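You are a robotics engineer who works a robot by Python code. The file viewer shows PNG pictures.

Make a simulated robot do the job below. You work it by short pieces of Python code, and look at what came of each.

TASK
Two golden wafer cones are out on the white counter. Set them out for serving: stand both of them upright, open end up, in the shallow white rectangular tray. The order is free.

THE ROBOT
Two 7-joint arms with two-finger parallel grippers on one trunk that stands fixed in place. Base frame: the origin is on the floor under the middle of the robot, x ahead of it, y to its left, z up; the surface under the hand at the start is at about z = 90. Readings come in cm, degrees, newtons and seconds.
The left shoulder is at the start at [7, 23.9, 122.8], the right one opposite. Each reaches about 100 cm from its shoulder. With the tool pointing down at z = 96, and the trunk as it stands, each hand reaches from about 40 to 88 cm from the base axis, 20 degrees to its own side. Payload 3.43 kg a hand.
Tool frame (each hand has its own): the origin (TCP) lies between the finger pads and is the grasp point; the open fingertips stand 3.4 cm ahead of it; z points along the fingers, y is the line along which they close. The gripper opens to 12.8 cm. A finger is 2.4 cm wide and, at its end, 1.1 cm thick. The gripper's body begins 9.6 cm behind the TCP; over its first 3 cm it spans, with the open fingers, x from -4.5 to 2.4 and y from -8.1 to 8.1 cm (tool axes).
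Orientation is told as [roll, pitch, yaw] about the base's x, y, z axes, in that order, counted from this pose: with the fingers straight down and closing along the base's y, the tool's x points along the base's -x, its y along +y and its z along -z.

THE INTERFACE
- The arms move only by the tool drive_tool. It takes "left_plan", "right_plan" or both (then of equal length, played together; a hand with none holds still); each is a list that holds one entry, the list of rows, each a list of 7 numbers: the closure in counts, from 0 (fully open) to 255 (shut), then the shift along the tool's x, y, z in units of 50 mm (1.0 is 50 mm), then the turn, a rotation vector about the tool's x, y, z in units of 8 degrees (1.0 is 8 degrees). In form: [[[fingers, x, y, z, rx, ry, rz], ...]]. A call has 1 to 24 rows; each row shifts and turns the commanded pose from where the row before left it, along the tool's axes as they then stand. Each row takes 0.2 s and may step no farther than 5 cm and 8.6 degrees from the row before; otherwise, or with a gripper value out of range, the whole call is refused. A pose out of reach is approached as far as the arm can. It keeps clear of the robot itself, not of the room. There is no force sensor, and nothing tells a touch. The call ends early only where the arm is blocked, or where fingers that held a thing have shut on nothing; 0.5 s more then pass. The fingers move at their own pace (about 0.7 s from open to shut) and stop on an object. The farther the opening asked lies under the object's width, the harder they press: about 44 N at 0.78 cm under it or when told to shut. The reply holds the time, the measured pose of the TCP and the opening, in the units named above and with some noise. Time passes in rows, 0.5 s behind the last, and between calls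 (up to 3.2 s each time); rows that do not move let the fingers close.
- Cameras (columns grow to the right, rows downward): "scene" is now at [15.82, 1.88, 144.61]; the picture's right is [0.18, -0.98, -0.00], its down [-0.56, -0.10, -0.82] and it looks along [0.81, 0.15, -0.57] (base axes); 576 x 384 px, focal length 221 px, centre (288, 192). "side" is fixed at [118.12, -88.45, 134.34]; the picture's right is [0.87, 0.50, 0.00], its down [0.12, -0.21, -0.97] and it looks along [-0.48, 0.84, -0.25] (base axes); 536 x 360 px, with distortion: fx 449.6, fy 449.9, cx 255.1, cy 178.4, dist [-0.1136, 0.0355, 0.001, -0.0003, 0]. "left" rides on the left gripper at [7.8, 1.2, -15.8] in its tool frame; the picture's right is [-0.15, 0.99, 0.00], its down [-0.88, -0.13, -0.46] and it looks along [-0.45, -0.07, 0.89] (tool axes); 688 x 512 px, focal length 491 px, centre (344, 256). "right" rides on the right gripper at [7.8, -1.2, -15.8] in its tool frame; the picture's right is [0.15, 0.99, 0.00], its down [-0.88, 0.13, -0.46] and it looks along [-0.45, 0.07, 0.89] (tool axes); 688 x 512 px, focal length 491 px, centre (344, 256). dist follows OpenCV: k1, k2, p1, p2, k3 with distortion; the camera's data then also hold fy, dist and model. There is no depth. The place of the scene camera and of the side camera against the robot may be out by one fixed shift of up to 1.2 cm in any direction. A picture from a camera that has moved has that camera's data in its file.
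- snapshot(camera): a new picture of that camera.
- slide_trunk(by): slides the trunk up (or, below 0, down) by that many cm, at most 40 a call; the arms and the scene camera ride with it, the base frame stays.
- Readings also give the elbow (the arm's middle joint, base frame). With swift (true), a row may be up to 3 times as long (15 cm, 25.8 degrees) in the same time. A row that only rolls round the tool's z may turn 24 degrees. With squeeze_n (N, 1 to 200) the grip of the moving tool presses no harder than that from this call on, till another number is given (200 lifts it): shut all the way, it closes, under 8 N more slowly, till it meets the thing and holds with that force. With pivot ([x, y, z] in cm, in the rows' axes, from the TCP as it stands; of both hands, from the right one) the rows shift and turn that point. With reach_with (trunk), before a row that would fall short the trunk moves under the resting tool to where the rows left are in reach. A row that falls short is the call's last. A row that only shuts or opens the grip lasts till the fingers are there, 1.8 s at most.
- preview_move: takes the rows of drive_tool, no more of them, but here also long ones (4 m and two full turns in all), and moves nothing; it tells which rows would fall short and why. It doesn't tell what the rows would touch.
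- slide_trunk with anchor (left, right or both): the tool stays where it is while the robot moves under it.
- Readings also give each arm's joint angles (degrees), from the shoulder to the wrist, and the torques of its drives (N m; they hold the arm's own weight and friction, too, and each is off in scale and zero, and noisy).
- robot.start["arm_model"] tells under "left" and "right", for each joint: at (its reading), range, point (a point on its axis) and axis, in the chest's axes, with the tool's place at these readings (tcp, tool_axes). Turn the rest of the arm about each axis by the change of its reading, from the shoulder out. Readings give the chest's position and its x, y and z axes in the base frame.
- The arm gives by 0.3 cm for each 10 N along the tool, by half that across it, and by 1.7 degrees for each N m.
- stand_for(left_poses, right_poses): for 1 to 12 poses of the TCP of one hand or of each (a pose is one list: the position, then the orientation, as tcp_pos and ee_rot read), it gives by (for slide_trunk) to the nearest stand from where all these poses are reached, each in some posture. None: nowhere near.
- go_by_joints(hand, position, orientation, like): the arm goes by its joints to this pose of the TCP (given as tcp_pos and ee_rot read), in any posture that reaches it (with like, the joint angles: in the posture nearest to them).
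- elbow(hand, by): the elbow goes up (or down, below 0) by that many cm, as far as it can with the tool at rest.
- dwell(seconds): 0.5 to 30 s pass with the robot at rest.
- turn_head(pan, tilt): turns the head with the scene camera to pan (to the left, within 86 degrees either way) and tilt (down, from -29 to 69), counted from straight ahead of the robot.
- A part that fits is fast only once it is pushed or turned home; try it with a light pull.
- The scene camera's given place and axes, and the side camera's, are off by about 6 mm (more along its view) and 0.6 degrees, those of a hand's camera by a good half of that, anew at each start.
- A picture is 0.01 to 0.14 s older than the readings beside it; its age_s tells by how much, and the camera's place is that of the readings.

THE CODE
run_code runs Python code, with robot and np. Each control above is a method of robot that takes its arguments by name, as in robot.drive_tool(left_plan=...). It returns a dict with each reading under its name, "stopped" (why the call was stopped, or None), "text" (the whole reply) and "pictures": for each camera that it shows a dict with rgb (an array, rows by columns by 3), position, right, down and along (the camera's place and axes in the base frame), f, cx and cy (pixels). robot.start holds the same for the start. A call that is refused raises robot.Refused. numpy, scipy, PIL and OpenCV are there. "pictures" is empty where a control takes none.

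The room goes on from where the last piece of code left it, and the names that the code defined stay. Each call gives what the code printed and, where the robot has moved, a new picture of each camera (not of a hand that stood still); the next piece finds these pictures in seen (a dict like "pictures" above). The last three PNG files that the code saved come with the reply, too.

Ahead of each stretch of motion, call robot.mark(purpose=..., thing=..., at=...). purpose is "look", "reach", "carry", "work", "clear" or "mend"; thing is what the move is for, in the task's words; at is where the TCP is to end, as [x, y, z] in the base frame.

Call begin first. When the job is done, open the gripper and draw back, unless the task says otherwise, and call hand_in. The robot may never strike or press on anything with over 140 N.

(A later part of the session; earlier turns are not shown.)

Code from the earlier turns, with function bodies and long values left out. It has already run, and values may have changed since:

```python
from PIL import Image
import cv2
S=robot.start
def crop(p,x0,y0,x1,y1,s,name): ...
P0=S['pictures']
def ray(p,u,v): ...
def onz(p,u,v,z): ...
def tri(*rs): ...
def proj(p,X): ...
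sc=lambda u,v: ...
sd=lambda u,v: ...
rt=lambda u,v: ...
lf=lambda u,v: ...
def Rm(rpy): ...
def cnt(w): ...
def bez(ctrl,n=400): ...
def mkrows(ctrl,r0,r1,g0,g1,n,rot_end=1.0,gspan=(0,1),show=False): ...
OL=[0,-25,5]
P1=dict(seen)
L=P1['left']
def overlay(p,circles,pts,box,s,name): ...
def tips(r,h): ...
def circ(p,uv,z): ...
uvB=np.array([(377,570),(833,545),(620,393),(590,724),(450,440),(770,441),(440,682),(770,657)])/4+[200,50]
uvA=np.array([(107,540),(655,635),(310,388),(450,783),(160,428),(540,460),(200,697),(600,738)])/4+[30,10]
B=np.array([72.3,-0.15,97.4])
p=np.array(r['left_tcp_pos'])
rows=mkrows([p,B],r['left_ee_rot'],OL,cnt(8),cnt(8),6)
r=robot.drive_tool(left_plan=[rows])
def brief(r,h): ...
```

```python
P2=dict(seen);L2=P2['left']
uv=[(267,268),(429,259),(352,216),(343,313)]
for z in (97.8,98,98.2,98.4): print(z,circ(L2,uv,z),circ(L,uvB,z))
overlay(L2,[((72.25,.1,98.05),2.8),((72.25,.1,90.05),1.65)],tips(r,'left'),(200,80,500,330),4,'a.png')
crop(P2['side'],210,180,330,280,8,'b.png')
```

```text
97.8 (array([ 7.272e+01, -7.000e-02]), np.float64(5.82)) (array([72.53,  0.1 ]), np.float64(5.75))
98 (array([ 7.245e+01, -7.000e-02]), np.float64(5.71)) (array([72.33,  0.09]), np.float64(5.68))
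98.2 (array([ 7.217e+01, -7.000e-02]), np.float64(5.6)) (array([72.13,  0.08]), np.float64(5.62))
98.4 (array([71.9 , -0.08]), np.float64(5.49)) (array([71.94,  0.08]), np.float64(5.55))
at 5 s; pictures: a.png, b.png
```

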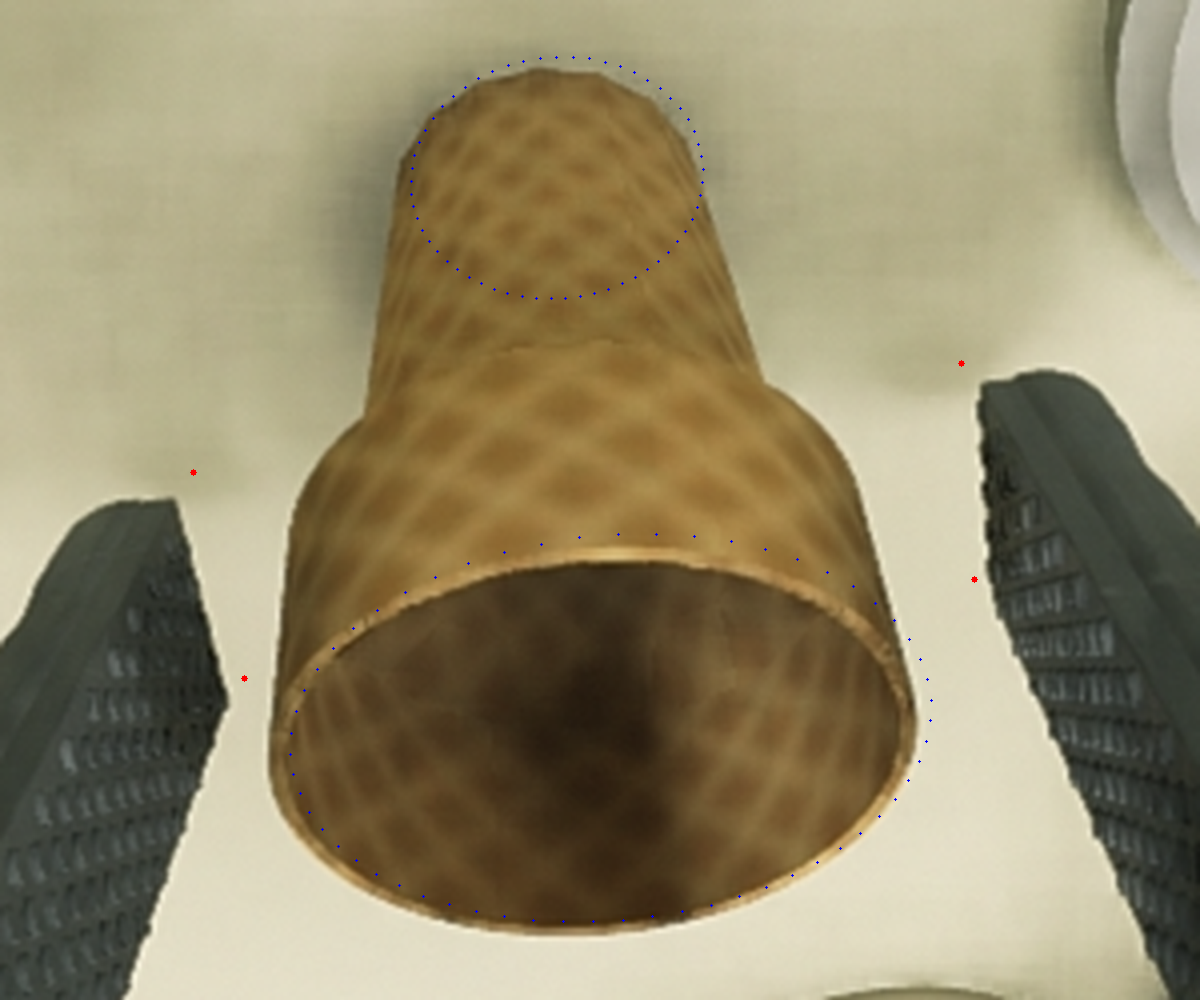

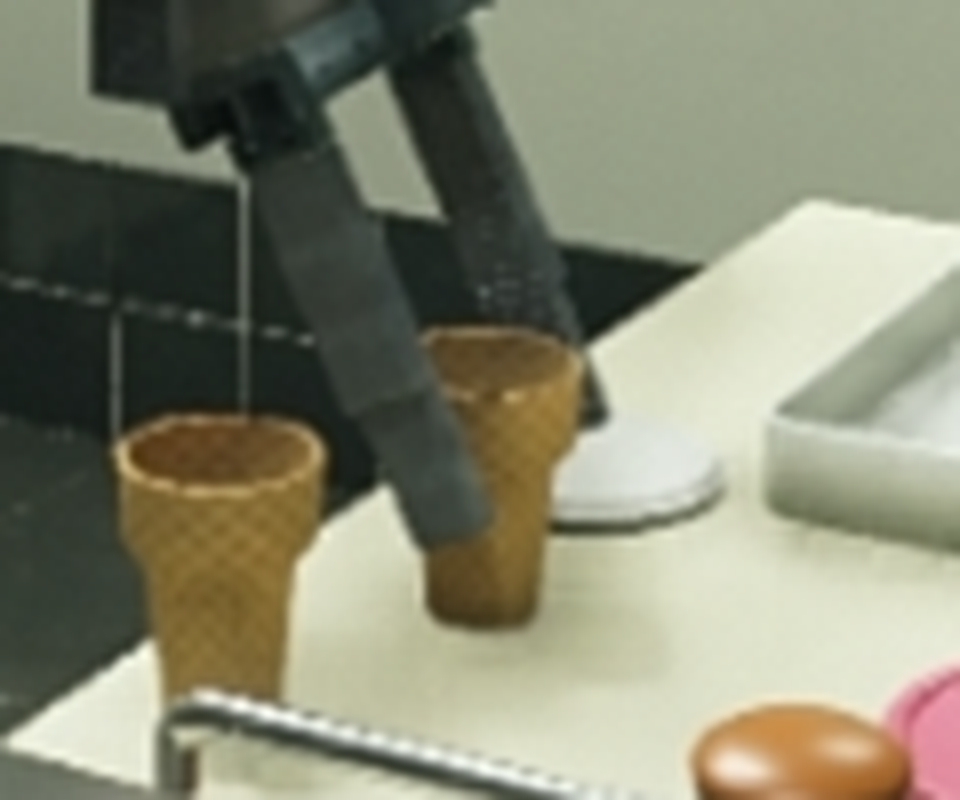

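```python
r=robot.drive_tool(left_plan=[[[255,0,0,0,0,0,0]]],squeeze_n=3)
brief(r,'left')
```

```text
None 7.2 [72.0, 0.02, 97.26] [0.0, -25.2, 4.7] 5.53 [85.7, 13.5, -89.6, 88.1, 60.7, -84.7, 80.6] [30.71, 1.64, 9.38, 0.02, -0.96, 0.06, 0.05] [0.6, -0.14, 122.63]
at 7 s; pictures: scene, left, side
```

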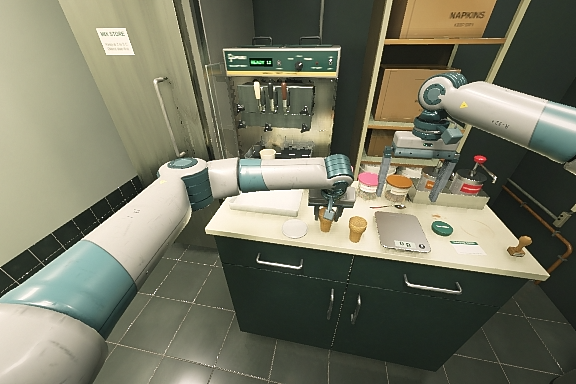

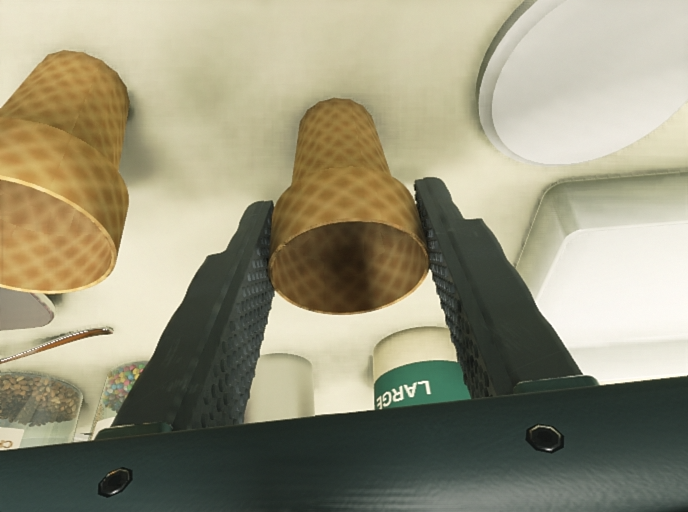

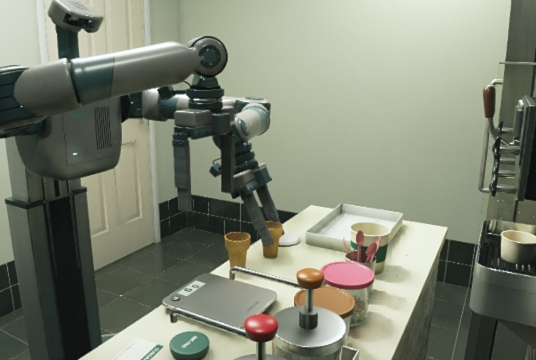

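```python
P3=dict(seen);rg=r
p=np.array(r['left_tcp_pos'])
TB=np.array([85,28.8,97.5])
T=TB+[0,0,1.3]
rows=mkrows([p,p+[0,0,10],T+[0,0,8.5],T],OL,OL,255,255,18,show=True)
pv=robot.preview_move(left_plan=[rows])['text'];print(pv)
if 'every row' in pv:
    robot.mark(purpose="carry",thing="left golden wafer cone",at=[float(x) for x in TB])
    r=robot.drive_tool(left_plan=[rows])
    brief(r,'left')
```

```text
[[7.200e+01 0.000e+00 9.730e+01]
 [7.200e+01 0.000e+00 9.750e+01]
 [7.210e+01 1.000e-01 9.840e+01]
 [7.230e+01 6.000e-01 9.960e+01]
 [7.280e+01 1.700e+00 1.011e+02]
 [7.360e+01 3.500e+00 1.024e+02]
 [7.460e+01 5.700e+00 1.034e+02]
 [7.570e+01 8.300e+00 1.042e+02]
 [7.700e+01 1.110e+01 1.047e+02]
 [7.830e+01 1.410e+01 1.050e+02]
 [7.970e+01 1.700e+01 1.049e+02]
 [8.100e+01 1.990e+01 1.047e+02]
 [8.220e+01 2.250e+01 1.041e+02]
 [8.320e+01 2.480e+01 1.033e+02]
 [8.410e+01 2.670e+01 1.023e+02]
 [8.460e+01 2.800e+01 1.011e+02]
 [8.490e+01 2.860e+01 9.990e+01]
 [8.500e+01 2.880e+01 9.910e+01]
 [8.500e+01 2.880e+01 9.880e+01]]
every row is in reach
None 12.0 [85.15, 28.61, 98.84] [-0.1, -25.2, 4.7] 5.53 [86.2, 32.4, -85.6, 67.0, 69.5, -71.3, 41.7] [33.58, 0.73, 9.11, -0.37, -0.93, 0.27, 0.05] [0.66, 0.04, 122.57]
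at 12 s; pictures: scene, left, side
```

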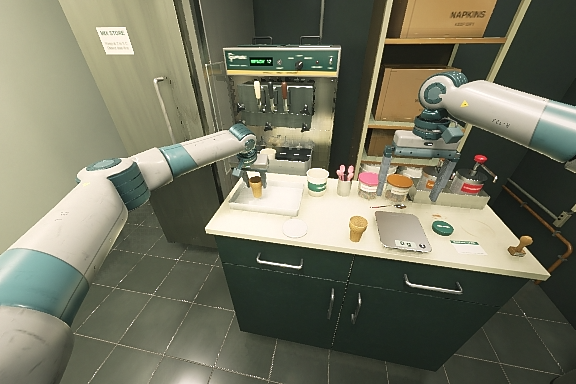

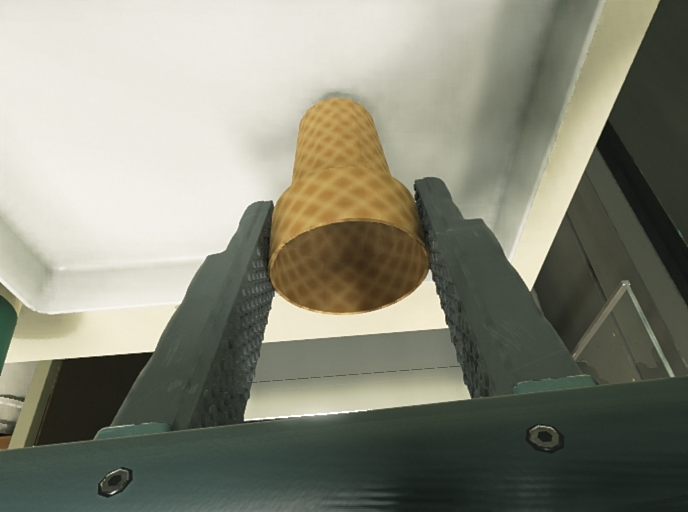

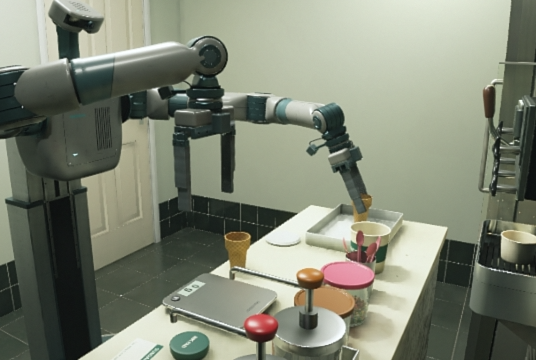

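```python
P4=dict(seen);L4=P4['left']
def cropc(p,box,s,name,lo=120,hi=255):
    a=np.clip((np.asarray(p['rgb']).astype(float)-lo)/(hi-lo),0,1)*255
    Image.fromarray(a.astype('uint8')).crop(box).resize(((box[2]-box[0])*s,(box[3]-box[1])*s),Image.LANCZOS).save(name)
cropc(L4,(0,190,220,340),5,'a.png')
cropc(P4['side'],(295,180,415,265),9,'b.png',40,240)
cropc(L,(450,120,688,350),4,'c.png',170,255)
```

```text
at 12 s; pictures: a.png, b.png, c.png
```

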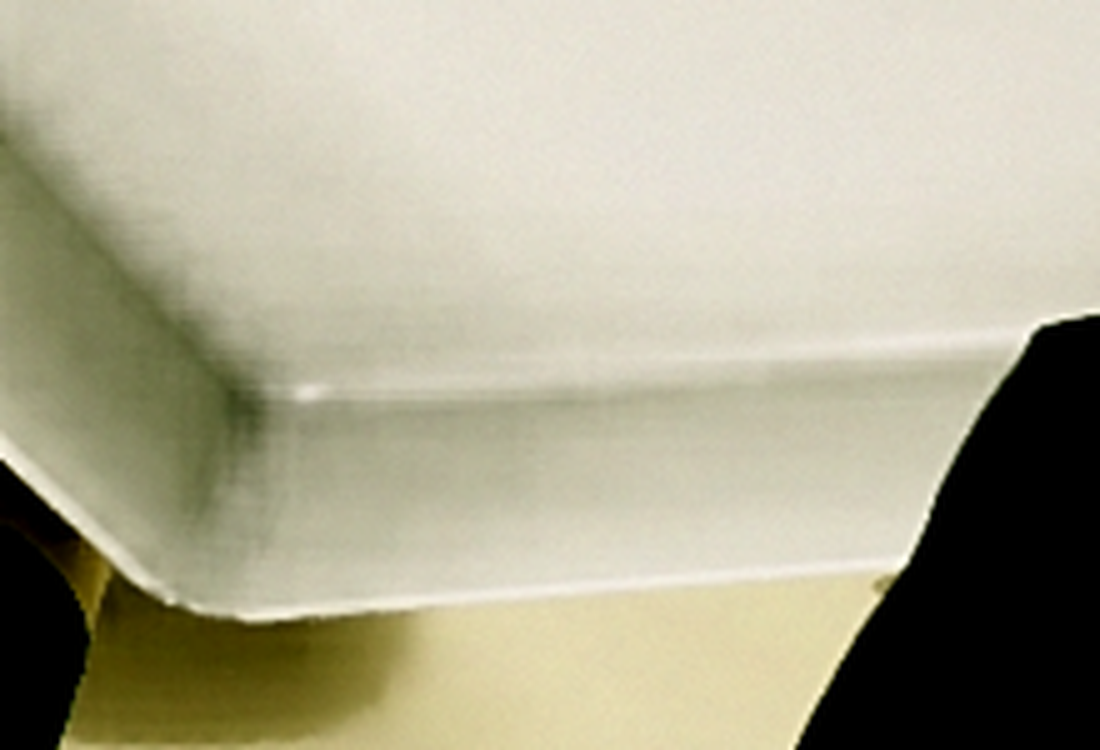

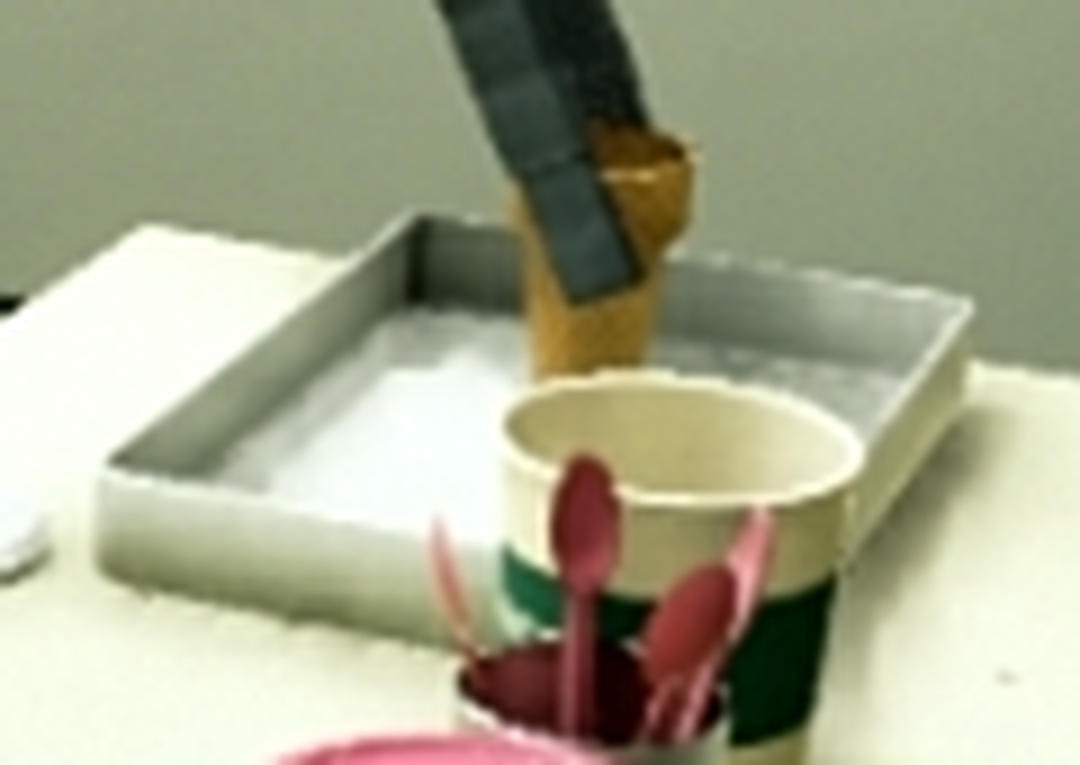

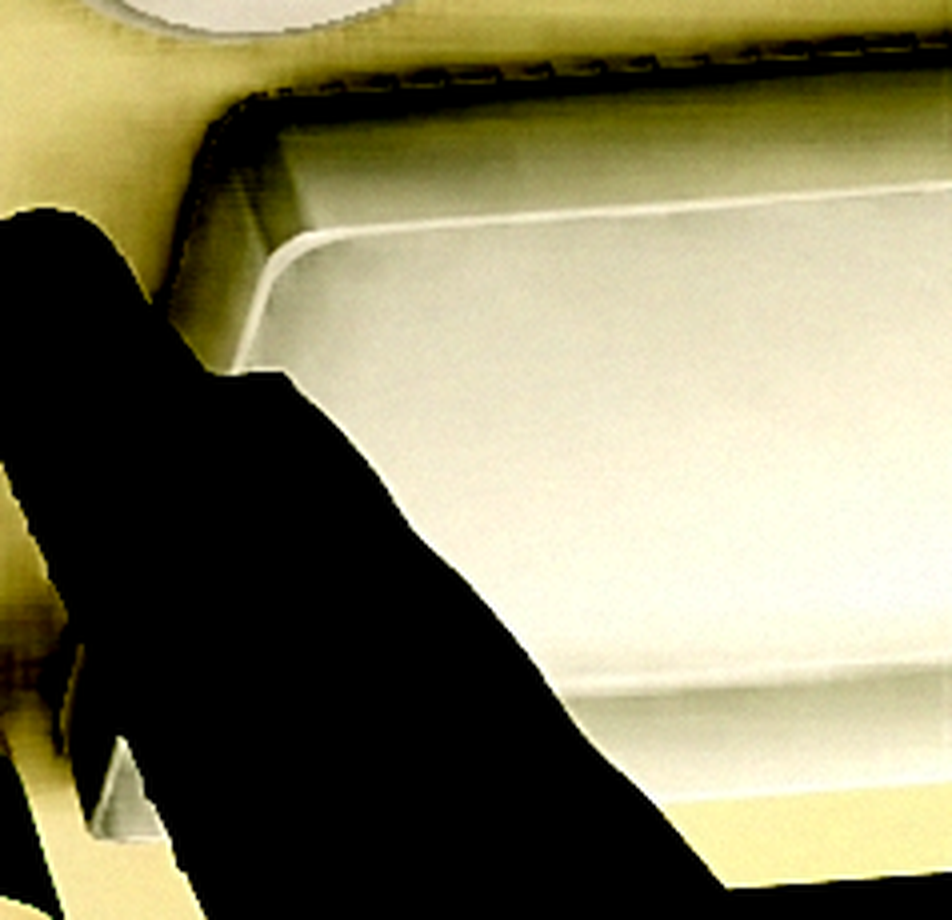

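```python
def onx(p,u,v,x):
    o,d=ray(p,u,v);return o+d*(x-o[0])/d[0]
for zt in (93.2,93.5):
    t=onz(L,450+600/4,120+207/4,zt);b=onx(L,450+560/4,120+68/4,t[0]);print('outer',t.round(2),b.round(2))
    t=onz(L,450+850/4,120+782/4,zt);b=onx(L,450+820/4,120+668/4,t[0]);print('inner',t.round(2),b.round(2))
    t=onz(L4,600/5,190+583/5,zt);b=onx(L4,640/5,190+372/5,t[0]);print('inner4',t.round(2),b.round(2))
```

```text
outer [76.84 16.16 93.2 ] [76.84 16.8  89.79]
inner [96.22 29.23 93.2 ] [96.22 29.98 89.99]
inner4 [95.99 14.68 93.2 ] [95.99 14.49 89.97]
outer [76.54 15.93 93.5 ] [76.54 16.57 90.14]
inner [95.67 28.83 93.5 ] [95.67 29.57 90.33]
inner4 [95.54 14.93 93.5 ] [95.54 14.74 90.33]
at 12 s; pictures: none, as the robot has not moved
```

```python
p=np.array(r['left_tcp_pos']);T=np.array([p[0],p[1],97.44])
robot.mark(purpose="carry",thing="left golden wafer cone",at=[float(x) for x in T])
r=robot.drive_tool(left_plan=[mkrows([p,T],OL,OL,255,255,5)])
brief(r,'left')
```

```text
None 13.1 [85.23, 28.57, 97.67] [0.0, -25.4, 4.6] 5.53 [85.2, 32.2, -85.6, 66.6, 68.8, -70.4, 41.8] [29.96, 1.04, 8.09, -0.4, -0.61, 0.34, 0.01] [0.64, 0.04, 122.58]
at 13 s; pictures: scene, left, side
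```

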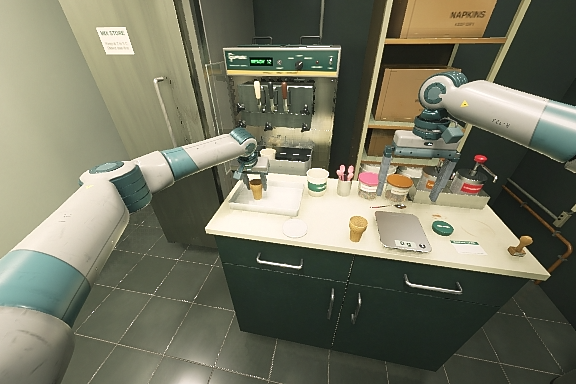

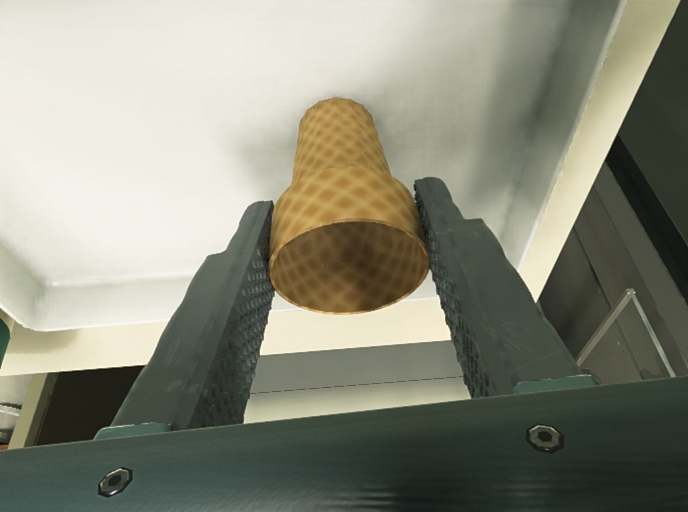

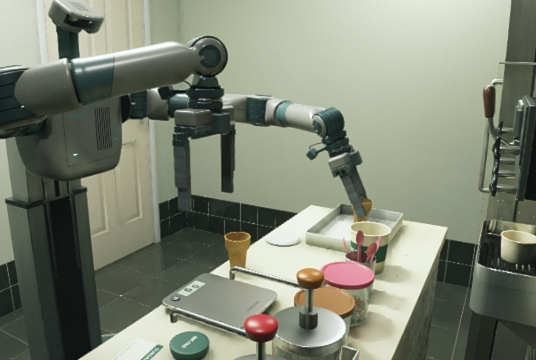

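```python
P5=dict(seen)
def g(p): return cv2.cvtColor(np.asarray(p['rgb']).astype('uint8'),cv2.COLOR_RGB2GRAY).astype(np.float32)
def shift(a,b,box):
    x0,y0,x1,y1=box
    W=np.array([[1,0,x0],[0,1,y0]],np.float32)
    cc,W=cv2.findTransformECC(g(a)[y0:y1,x0:x1],g(b),W,cv2.MOTION_TRANSLATION,(3,100,1e-6),None,1)
    return round(cc,2),(W[:,2]-[x0,y0]).round(2)
for n,box in dict(stem=(315,108,365,150),cup=(305,180,390,212),finger=(440,230,480,290)).items():
    print(n,shift(P3['left'],P4['left'],box),shift(P4['left'],P5['left'],box))
Image.fromarray(np.hstack([np.asarray(P['left']['rgb'])[80:330,240:450] for P in (P3,P4,P5)]).astype('uint8')).resize((1260,500),Image.LANCZOS).save('a.png')
```

```text
Traceback (most recent call last):
  File "code16", line 10, in <module>
    print(n,shift(P3['left'],P4['left'],box),shift(P4['left'],P5['left'],box))
            ~~~~~^^^^^^^^^^^^^^^^^^^^^^^^^^^
  File "code16", line 7, in shift
    cc,W=cv2.findTransformECC(g(a)[y0:y1,x0:x1],g(b),W,cv2.MOTION_TRANSLATION,(3,100,1e-6),None,1)
         ~~~~~~~~~~~~~~~~~~~~^^^^^^^^^^^^^^^^^^^^^^^^^^^^^^^^^^^^^^^^^^^^^^^^^^^^^^^^^^^^^^^^^^^^^
cv2.error: OpenCV(4.12.0) /io/opencv/modules/video/src/ecc.cpp:589: error: (-7:Iterations do not converge) The algorithm stopped before its convergence. The correlation is going to be minimized. Images may be uncorrelated or non-overlapped in function 'findTransformECC'
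at 13 s; pictures: none, as the robot has not moved
```

```python
def shift(a,b,box,m=6,s=8):
    x0,y0,x1,y1=box
    hp=lambda p:(lambda i:i-cv2.GaussianBlur(i,(0,0),4))(g(p))
    up=lambda i:cv2.resize(i,None,fx=s,fy=s,interpolation=cv2.INTER_CUBIC)
    M=cv2.matchTemplate(up(hp(b)[y0-m:y1+m,x0-m:x1+m]),up(hp(a)[y0:y1,x0:x1]),cv2.TM_CCOEFF_NORMED)
    _,c,_,l=cv2.minMaxLoc(M);return round(c,2),np.array(l)/s-m
for n,box in dict(stem=(315,108,365,150),cup=(305,180,390,212),finger=(415,170,490,240)).items():
    print(n,shift(P3['left'],P4['left'],box),shift(P4['left'],P5['left'],box))
Image.fromarray(np.hstack([np.asarray(P['left']['rgb'])[80:330,240:450] for P in (P3,P4,P5)]).astype('uint8')).resize((1260,500),Image.LANCZOS).save('a.png')
```

```text
stem (0.92, array([0.125, 0.   ])) (0.95, array([ 0.  , -0.25]))
cup (0.97, array([0., 0.])) (0.98, array([0.   , 0.125]))
finger (0.95, array([ 0.   , -0.125])) (0.98, array([0., 0.]))
at 13 s; pictures: a.png
```

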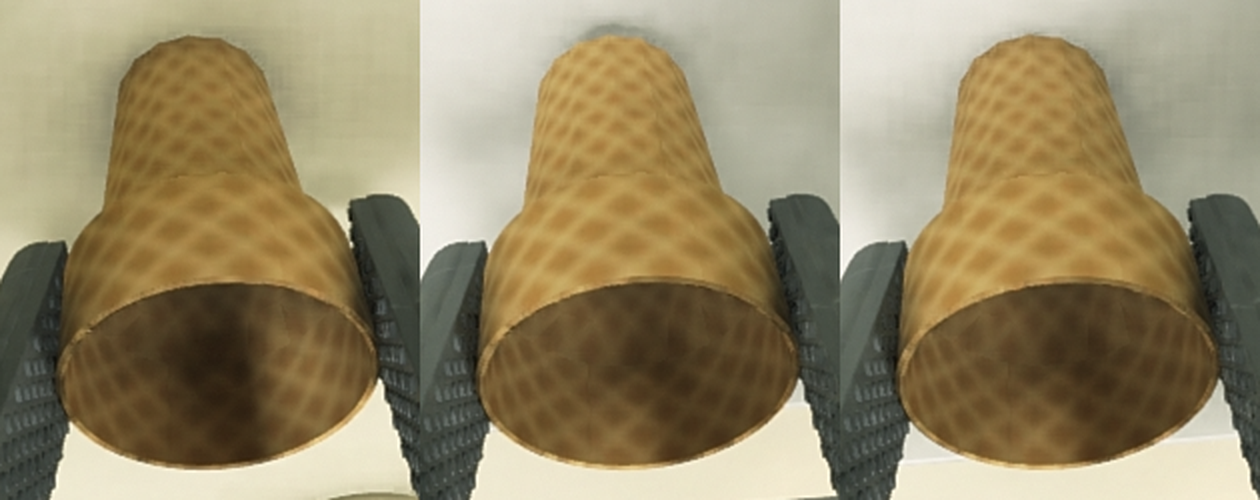

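```python
p=np.array(r['left_tcp_pos']);ax=Rm(OL)[:,2]
E=np.array([71,35,112.])
rows=[[cnt(6.3),0,0,0,0,0,0],[cnt(8.5),0,0,0,0,0,0]]+mkrows([p,p-8*ax,p-14*ax,E],OL,OL,cnt(8.5),cnt(8.5),11,show=True)
pv=robot.preview_move(left_plan=[rows])['text'];print(pv)
if 'every row' in pv:
    robot.mark(purpose="clear",thing="left golden wafer cone",at=[float(x) for x in E])
    r=robot.drive_tool(left_plan=[rows])
    brief(r,'left');brief(r,'right')
```

```text
[[ 85.2  28.6  97.7]
 [ 85.   28.6  98.1]
 [ 84.5  28.5  99.3]
 [ 83.5  28.5 101.2]
 [ 82.2  28.5 103.7]
 [ 80.5  28.9 106.2]
 [ 78.4  29.8 108.5]
 [ 76.1  31.1 110.2]
 [ 74.   32.6 111.2]
 [ 72.4  33.9 111.7]
 [ 71.4  34.7 111.9]
 [ 71.   35.  112. ]]
every row is in reach
None 16.7 [71.05, 35.12, 111.85] [-0.4, -25.4, 4.8] 8.53 [95.9, 52.6, -82.2, 98.5, 75.9, -85.2, 50.2] [26.15, 0.64, 10.2, -1.34, -0.85, 0.27, 0.09] [0.46, 0.05, 122.77]
None 16.7 [69.27, -20.36, 112.12] [-0.1, 0.1, -0.1] 12.82 [99.7, 31.2, -85.7, 79.6, -83.5, 100.6, -130.6] [30.45, 0.33, 6.54, 0.09, 0.41, -0.08, -0.03] [0.46, 0.05, 122.77]
at 17 s; pictures: scene, left, side
```

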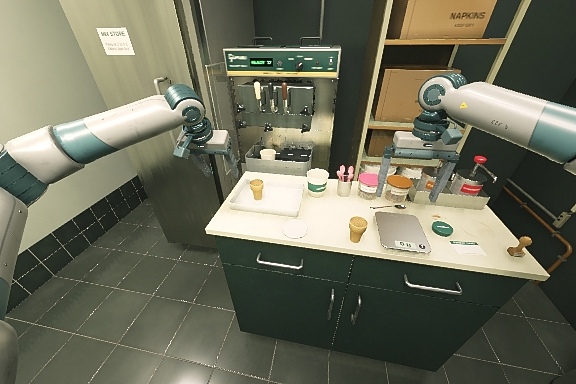

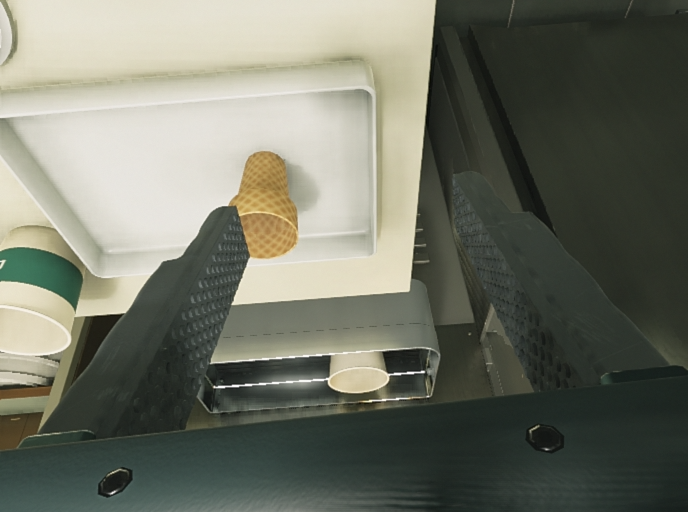

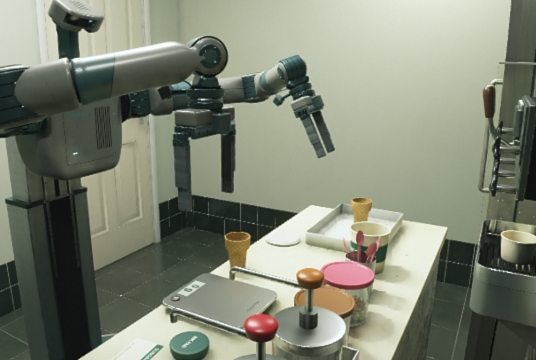

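```python
P6=dict(seen)
OR=[0,-47,14];OR2=[0,-47,27]
axr=Rm(OR)[:,2]
A=np.array([69.2,-10.0,97.4]);preA=A-9*axr
p0=np.array(r['right_tcp_pos'])
rows1=mkrows([p0,preA+[-0.5,0,4],preA],r['right_ee_rot'],OR,0,cnt(8.5),12,gspan=(0,.7),show=True)
print(np.abs(np.array(rows1)).max(0))
r2=mkrows([preA,A],OR,OR,cnt(8.5),cnt(8.5),3)
TA=np.array([85,16.8,97.5])
r3=mkrows([A,A+[0,0,10],TA+[0,0,11],TA],OR,OR2,cnt(8.5),cnt(8.5),9)
print(robot.preview_move(right_plan=[rows1+r2+r3])['text'])
T2=TA+[1,0.5,0]
r3=mkrows([A,A+[0,0,10],T2+[0,0,11],T2],OR,OR2,cnt(8.5),cnt(8.5),9)
print(robot.preview_move(right_plan=[rows1+r2+r3])['text'])
```

```text
[[ 69.3 -20.4 112.1]
 [ 69.1 -20.2 112. ]
 [ 68.7 -19.7 111.7]
 [ 68.1 -18.8 111.3]
 [ 67.2 -17.8 110.7]
 [ 66.3 -16.5 109.9]
 [ 65.3 -15.2 108.9]
 [ 64.3 -14.  107.9]
 [ 63.5 -12.9 106.7]
 [ 63.  -12.1 105.6]
 [ 62.8 -11.7 104.5]
 [ 62.8 -11.6 103.8]
 [ 62.8 -11.6 103.5]]
[85.6640625   0.22950806  0.27109141  0.15129134  0.09488088  0.75815996
  0.2145728 ]
every row is in reach
every row is in reach
at 17 s; pictures: scene, side
```

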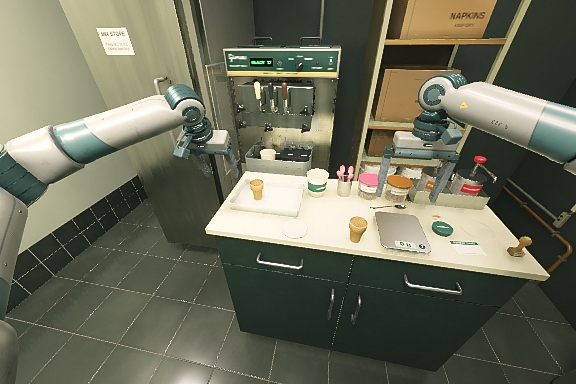

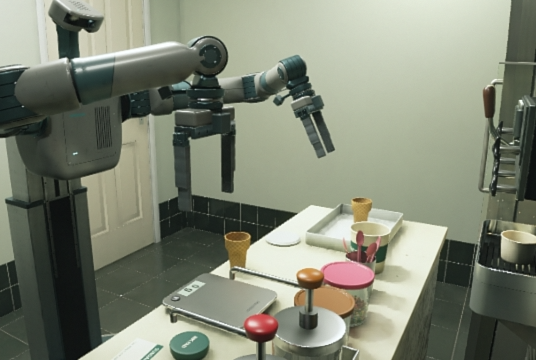

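```python
robot.mark(purpose="reach",thing="right golden wafer cone",at=[float(x) for x in A])
r=robot.drive_tool(right_plan=[rows1])
brief(r,'right');brief(r,'left');print(r['right_elbow'])
```

```text
None 20.4 [62.81, -11.68, 103.57] [0.3, -47.0, 13.6] 8.4 [86.4, 40.8, -90.6, 129.4, -140.3, 78.3, -99.9] [24.72, 1.01, 7.14, 1.08, -0.57, -0.25, -0.04] [0.52, -0.0, 122.77]
None 20.4 [70.92, 35.0, 111.71] [-0.4, -25.3, 4.8] 8.53 [95.9, 52.6, -82.2, 98.5, 75.9, -85.2, 50.2] [25.56, -0.42, 9.65, -2.05, -0.64, 0.44, -0.06] [0.52, -0.0, 122.77]
[41.54, -49.49, 120.81]
at 20 s; pictures: scene, right, side
```

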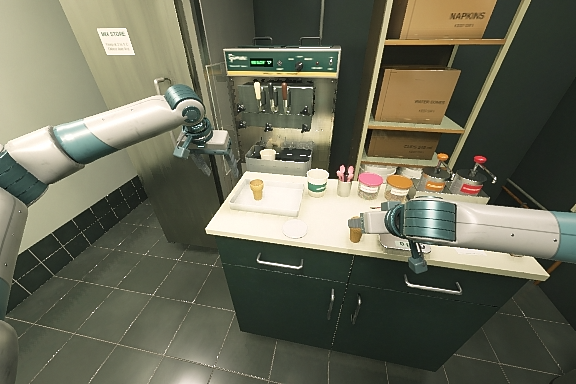

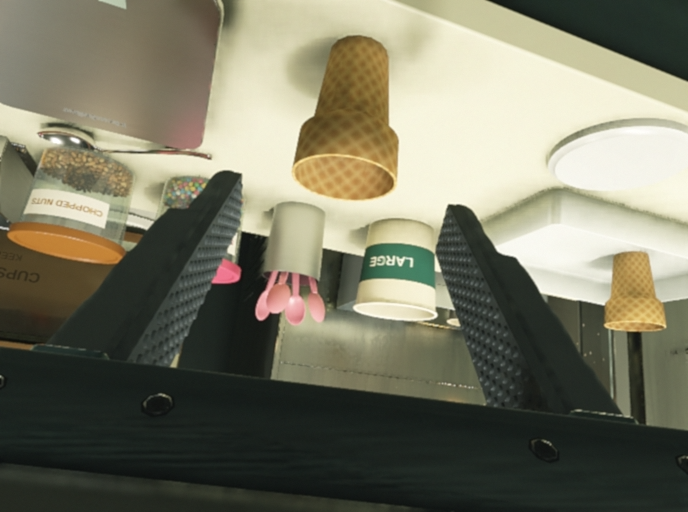

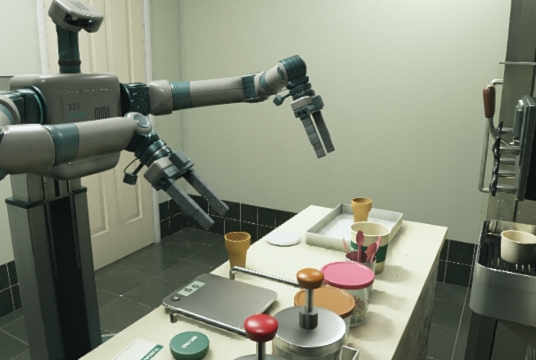

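```python
P7=dict(seen);Rr=P7['right']
uv=[(293,171),(397,182),(347,153),(343,200)]
for z in (97.8,98,98.2,98.4): print(z,circ(Rr,uv,z))
overlay(Rr,[((69.2,-10,98.1),2.8),((69.2,-10,90.1),1.65)],tips(r,'right'),(200,20,500,280),4,'a.png')
```

```text
97.8 (array([69.22, -9.93]), np.float64(5.61))
98 (array([ 68.8 , -10.05]), np.float64(5.51))
98.2 (array([ 68.39, -10.18]), np.float64(5.41))
98.4 (array([ 67.98, -10.3 ]), np.float64(5.31))
at 20 s; pictures: a.png
```

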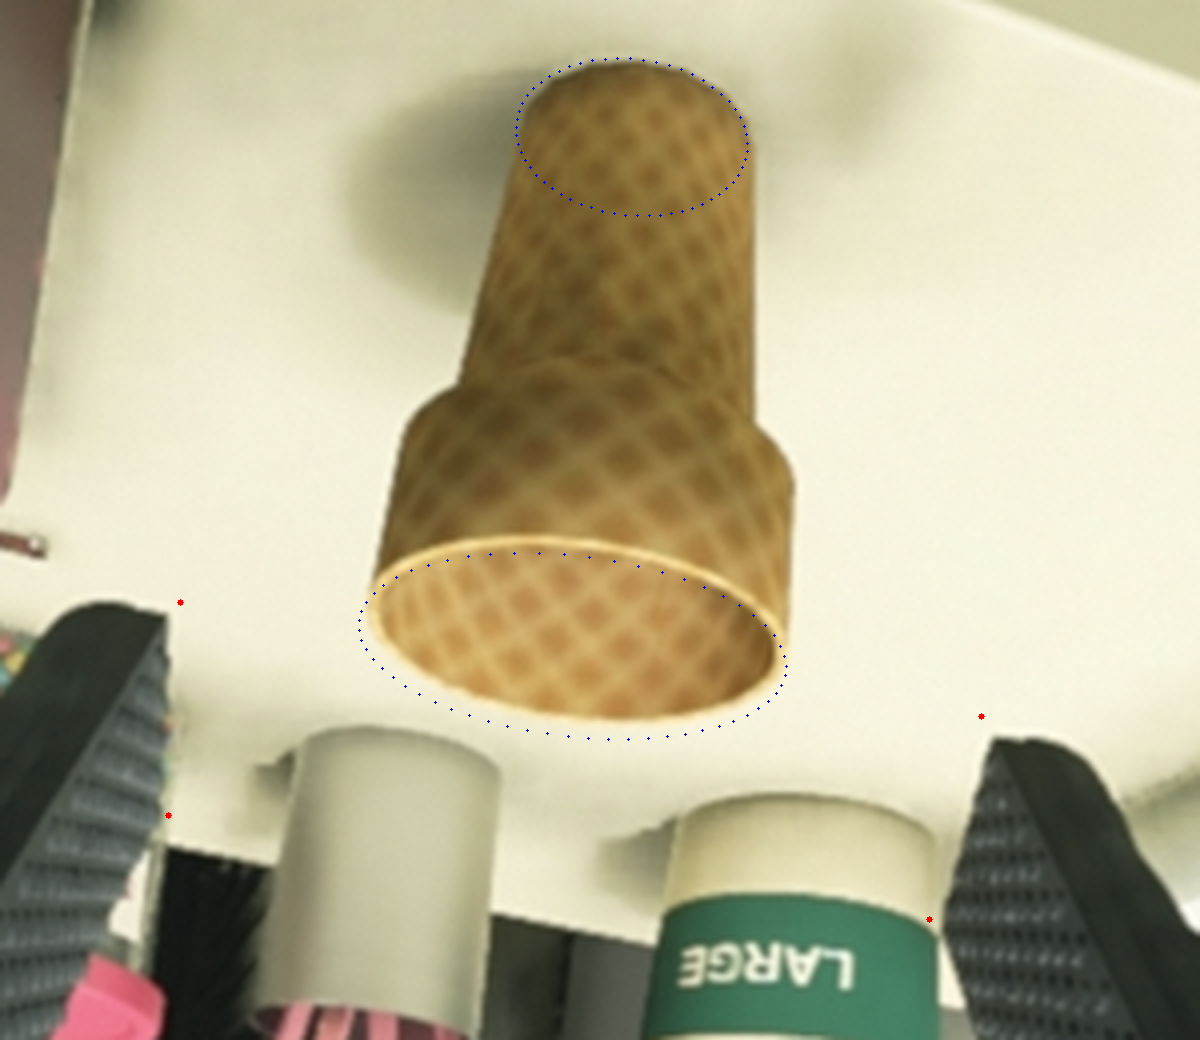

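```python
A=np.array([69.25,-9.95,97.2])
p=np.array(r['right_tcp_pos'])
robot.mark(purpose="reach",thing="right golden wafer cone",at=[float(x) for x in A])
r=robot.drive_tool(right_plan=[mkrows([p,A],OR,OR,cnt(8.5),cnt(8.5),7)])
brief(r,'right')
```

```text
None 22.4 [69.29, -9.92, 97.37] [0.3, -47.0, 13.6] 8.4 [81.3, 36.1, -93.7, 115.6, -146.1, 69.2, -102.8] [25.38, 0.8, 7.37, 2.63, -0.6, -0.33, -0.07] [0.49, 0.05, 122.77]
at 22 s; pictures: scene, right, side
```

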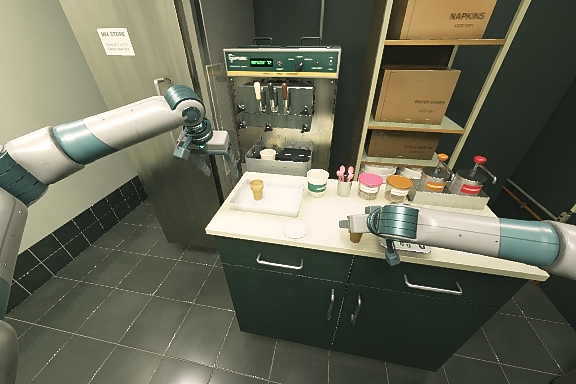

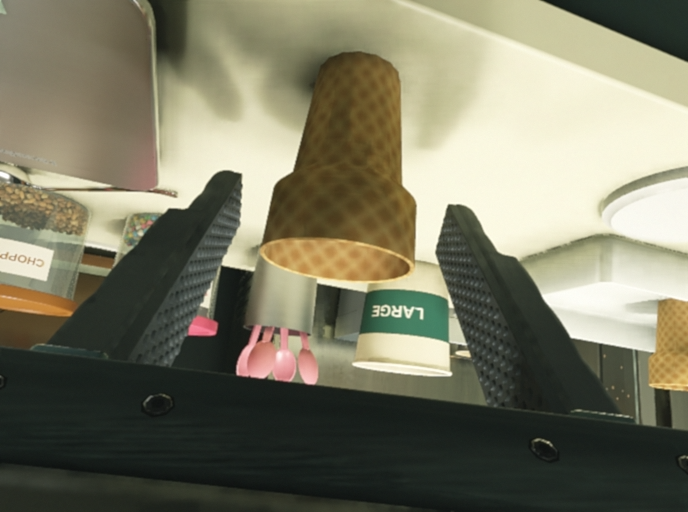

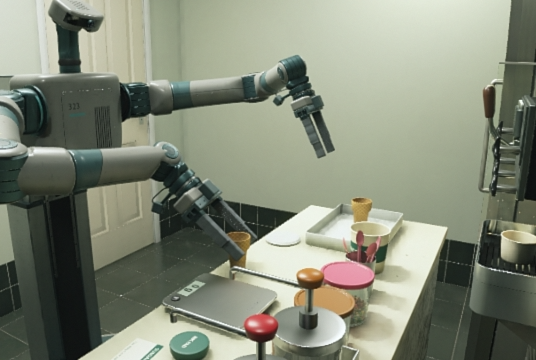

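```python
P8=dict(seen)
r=robot.drive_tool(right_plan=[[[255,0,0,0,0,0,0]]],squeeze_n=3)
brief(r,'right')
```

```text
None 25.1 [69.28, -9.88, 97.34] [-0.1, -46.7, 13.8] 5.55 [81.3, 36.0, -93.8, 115.5, -145.9, 69.4, -103.0] [26.4, 0.89, 7.97, 1.64, -0.4, -0.23, -0.19] [0.49, 0.06, 122.77]
at 25 s; pictures: scene, right, side
```

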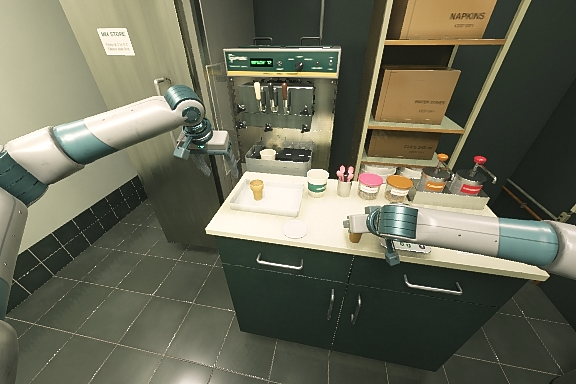

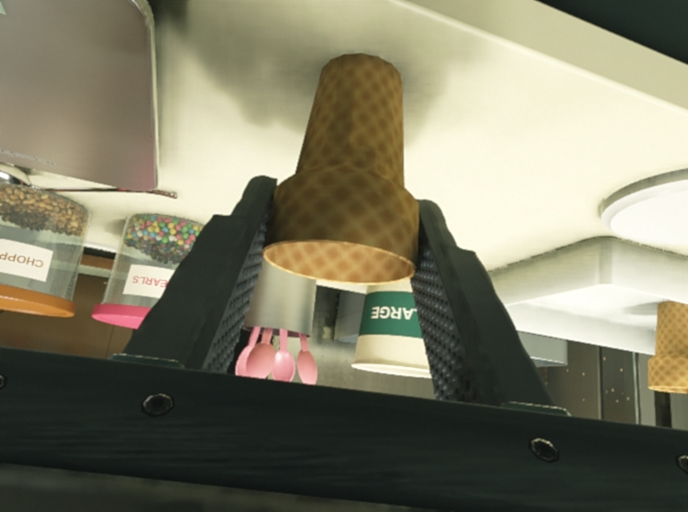

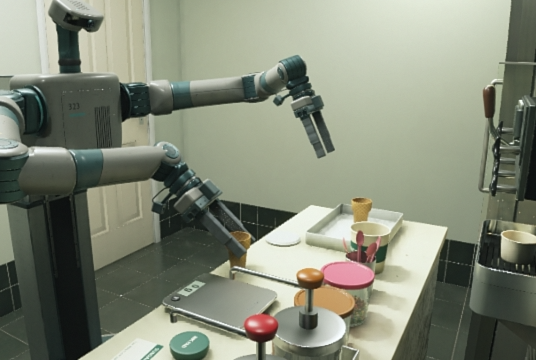

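```python
P9=dict(seen)
p=np.array(r['right_tcp_pos'])
TA=np.array([85.1,17.0,97.6]);T=TA+[0,0,1.3]
rows=mkrows([p,p+[0,0,9],T+[0,0,10],T],OR,OR2,255,255,19,show=True)
pv=robot.preview_move(right_plan=[rows])['text'];print(pv)
if 'every row' in pv:
    robot.mark(purpose="carry",thing="right golden wafer cone",at=[float(x) for x in TA])
    r=robot.drive_tool(right_plan=[rows])
    brief(r,'right')
```

```text
[[ 69.3  -9.9  97.3]
 [ 69.3  -9.9  97.6]
 [ 69.3  -9.8  98.3]
 [ 69.6  -9.3  99.5]
 [ 70.1  -8.4 100.8]
 [ 71.   -7.  102. ]
 [ 72.1  -5.1 103.1]
 [ 73.4  -2.9 104. ]
 [ 74.8  -0.5 104.6]
 [ 76.3   2.1 105.1]
 [ 77.9   4.8 105.3]
 [ 79.4   7.4 105.3]
 [ 80.9   9.9 105. ]
 [ 82.3  12.2 104.4]
 [ 83.4  14.1 103.5]
 [ 84.3  15.6 102.3]
 [ 84.8  16.5 101. ]
 [ 85.   16.9  99.9]
 [ 85.1  17.   99.2]
 [ 85.1  17.   98.9]]
every row is in reach
None 29.8 [84.87, 17.02, 98.95] [0.0, -46.8, 27.1] 5.55 [84.0, -3.2, -92.0, 56.4, -126.6, 48.1, -133.2] [34.17, -0.12, 5.6, 0.99, -0.3, -0.58, -0.23] [0.61, 0.18, 122.75]
at 30 s; pictures: scene, right, side
```

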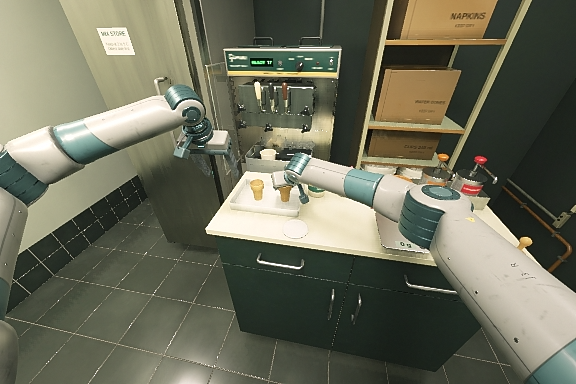

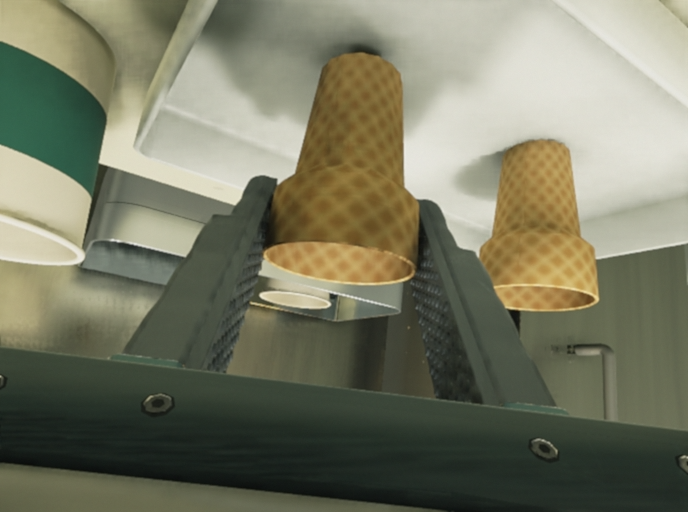

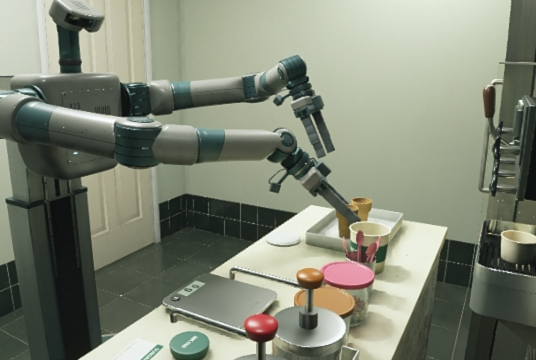

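```python
P10=dict(seen)
p=np.array(r['right_tcp_pos']);T=np.array([p[0],p[1],97.55])
robot.mark(purpose="carry",thing="right golden wafer cone",at=[float(x) for x in T])
r=robot.drive_tool(right_plan=[mkrows([p,T],OR2,OR2,255,255,5)])
brief(r,'right')
pic=r['pictures'].get('right')
if pic is not None:
    for n,box in dict(stem=(325,70,390,150),cup=(295,180,400,230)).items(): print(n,shift(P9['right'],P10['right'],box),shift(P10['right'],pic,box))
```

```text
None 31.2 [84.94, 16.98, 97.66] [-0.2, -47.1, 27.0] 5.55 [83.1, -3.3, -92.5, 55.9, -127.6, 47.1, -132.8] [28.66, -0.92, 5.99, 0.55, 0.5, -0.25, -0.09] [0.59, 0.22, 122.82]
at 31 s; pictures: scene, right, side
```

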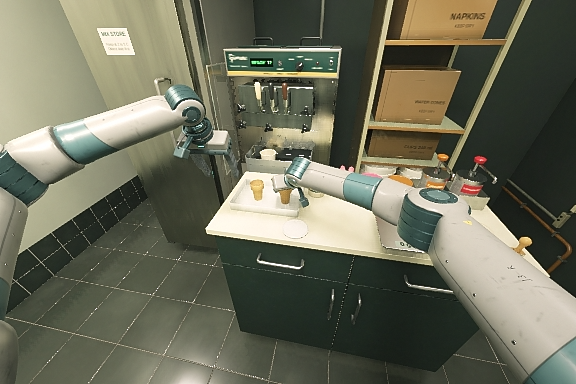

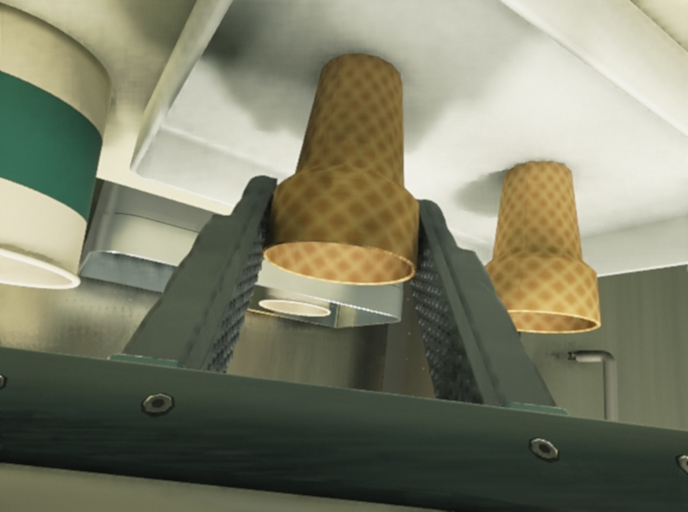

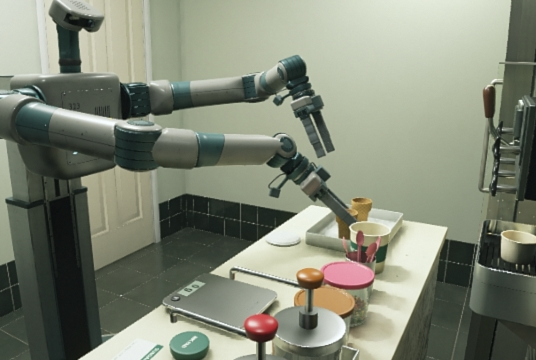

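```python
p=np.array(r['right_tcp_pos']);ax=Rm(OR2)[:,2]
E=p-19*ax
rows=[[cnt(6.3),0,0,0,0,0,0],[cnt(8.5),0,0,0,0,0,0]]+mkrows([p,E],OR2,OR2,cnt(8.5),0,10,gspan=(.55,1))
pv=robot.preview_move(right_plan=[rows])['text'];print(pv,E)
if 'every row' in pv:
    robot.mark(purpose="clear",thing="right golden wafer cone",at=[float(x) for x in E])
    r=robot.drive_tool(right_plan=[rows])
    brief(r,'right');brief(r,'left')
```

```text
every row is in reach [ 72.55882253  10.67147498 110.61796884]
None 34.5 [72.57, 10.66, 110.6] [0.3, -47.1, 26.7] 12.75 [93.9, 13.1, -89.1, 96.1, -127.6, 66.6, -115.3] [29.98, 1.88, 9.37, -0.28, -0.4, -0.39, -0.18] [0.62, 0.21, 122.81]
None 34.5 [70.88, 35.16, 111.61] [-0.4, -25.3, 4.8] 8.53 [95.8, 52.6, -82.2, 98.6, 75.8, -85.1, 50.3] [25.27, -0.7, 9.78, -1.17, -1.06, 0.34, 0.01] [0.62, 0.21, 122.81]
at 35 s; pictures: scene, right, side
```

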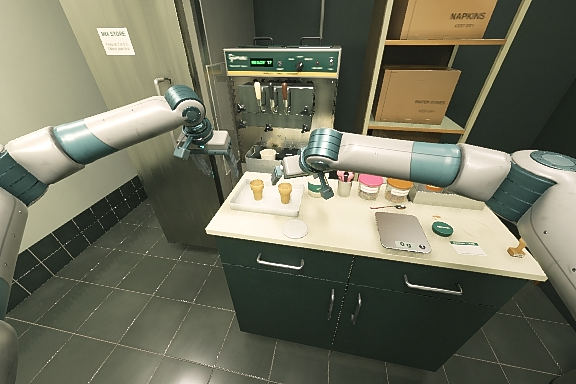

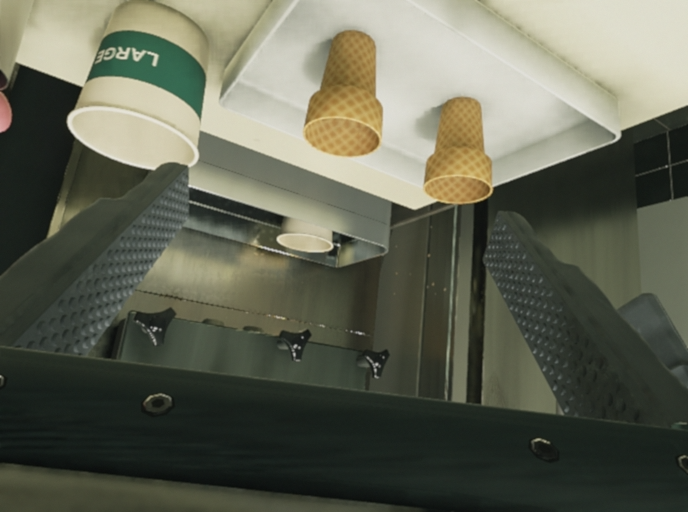

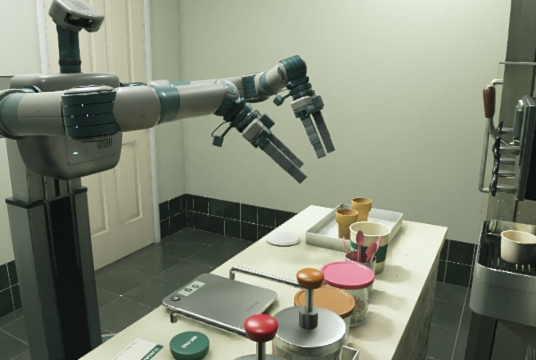

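```python
q=robot.snapshot(camera='left')['pictures']['left']
crop(q,0,40,420,300,3,'a.png')
crop(seen['right'],260,10,540,220,4,'b.png')
```

```text
at 35 s; pictures: a.png, b.png
```

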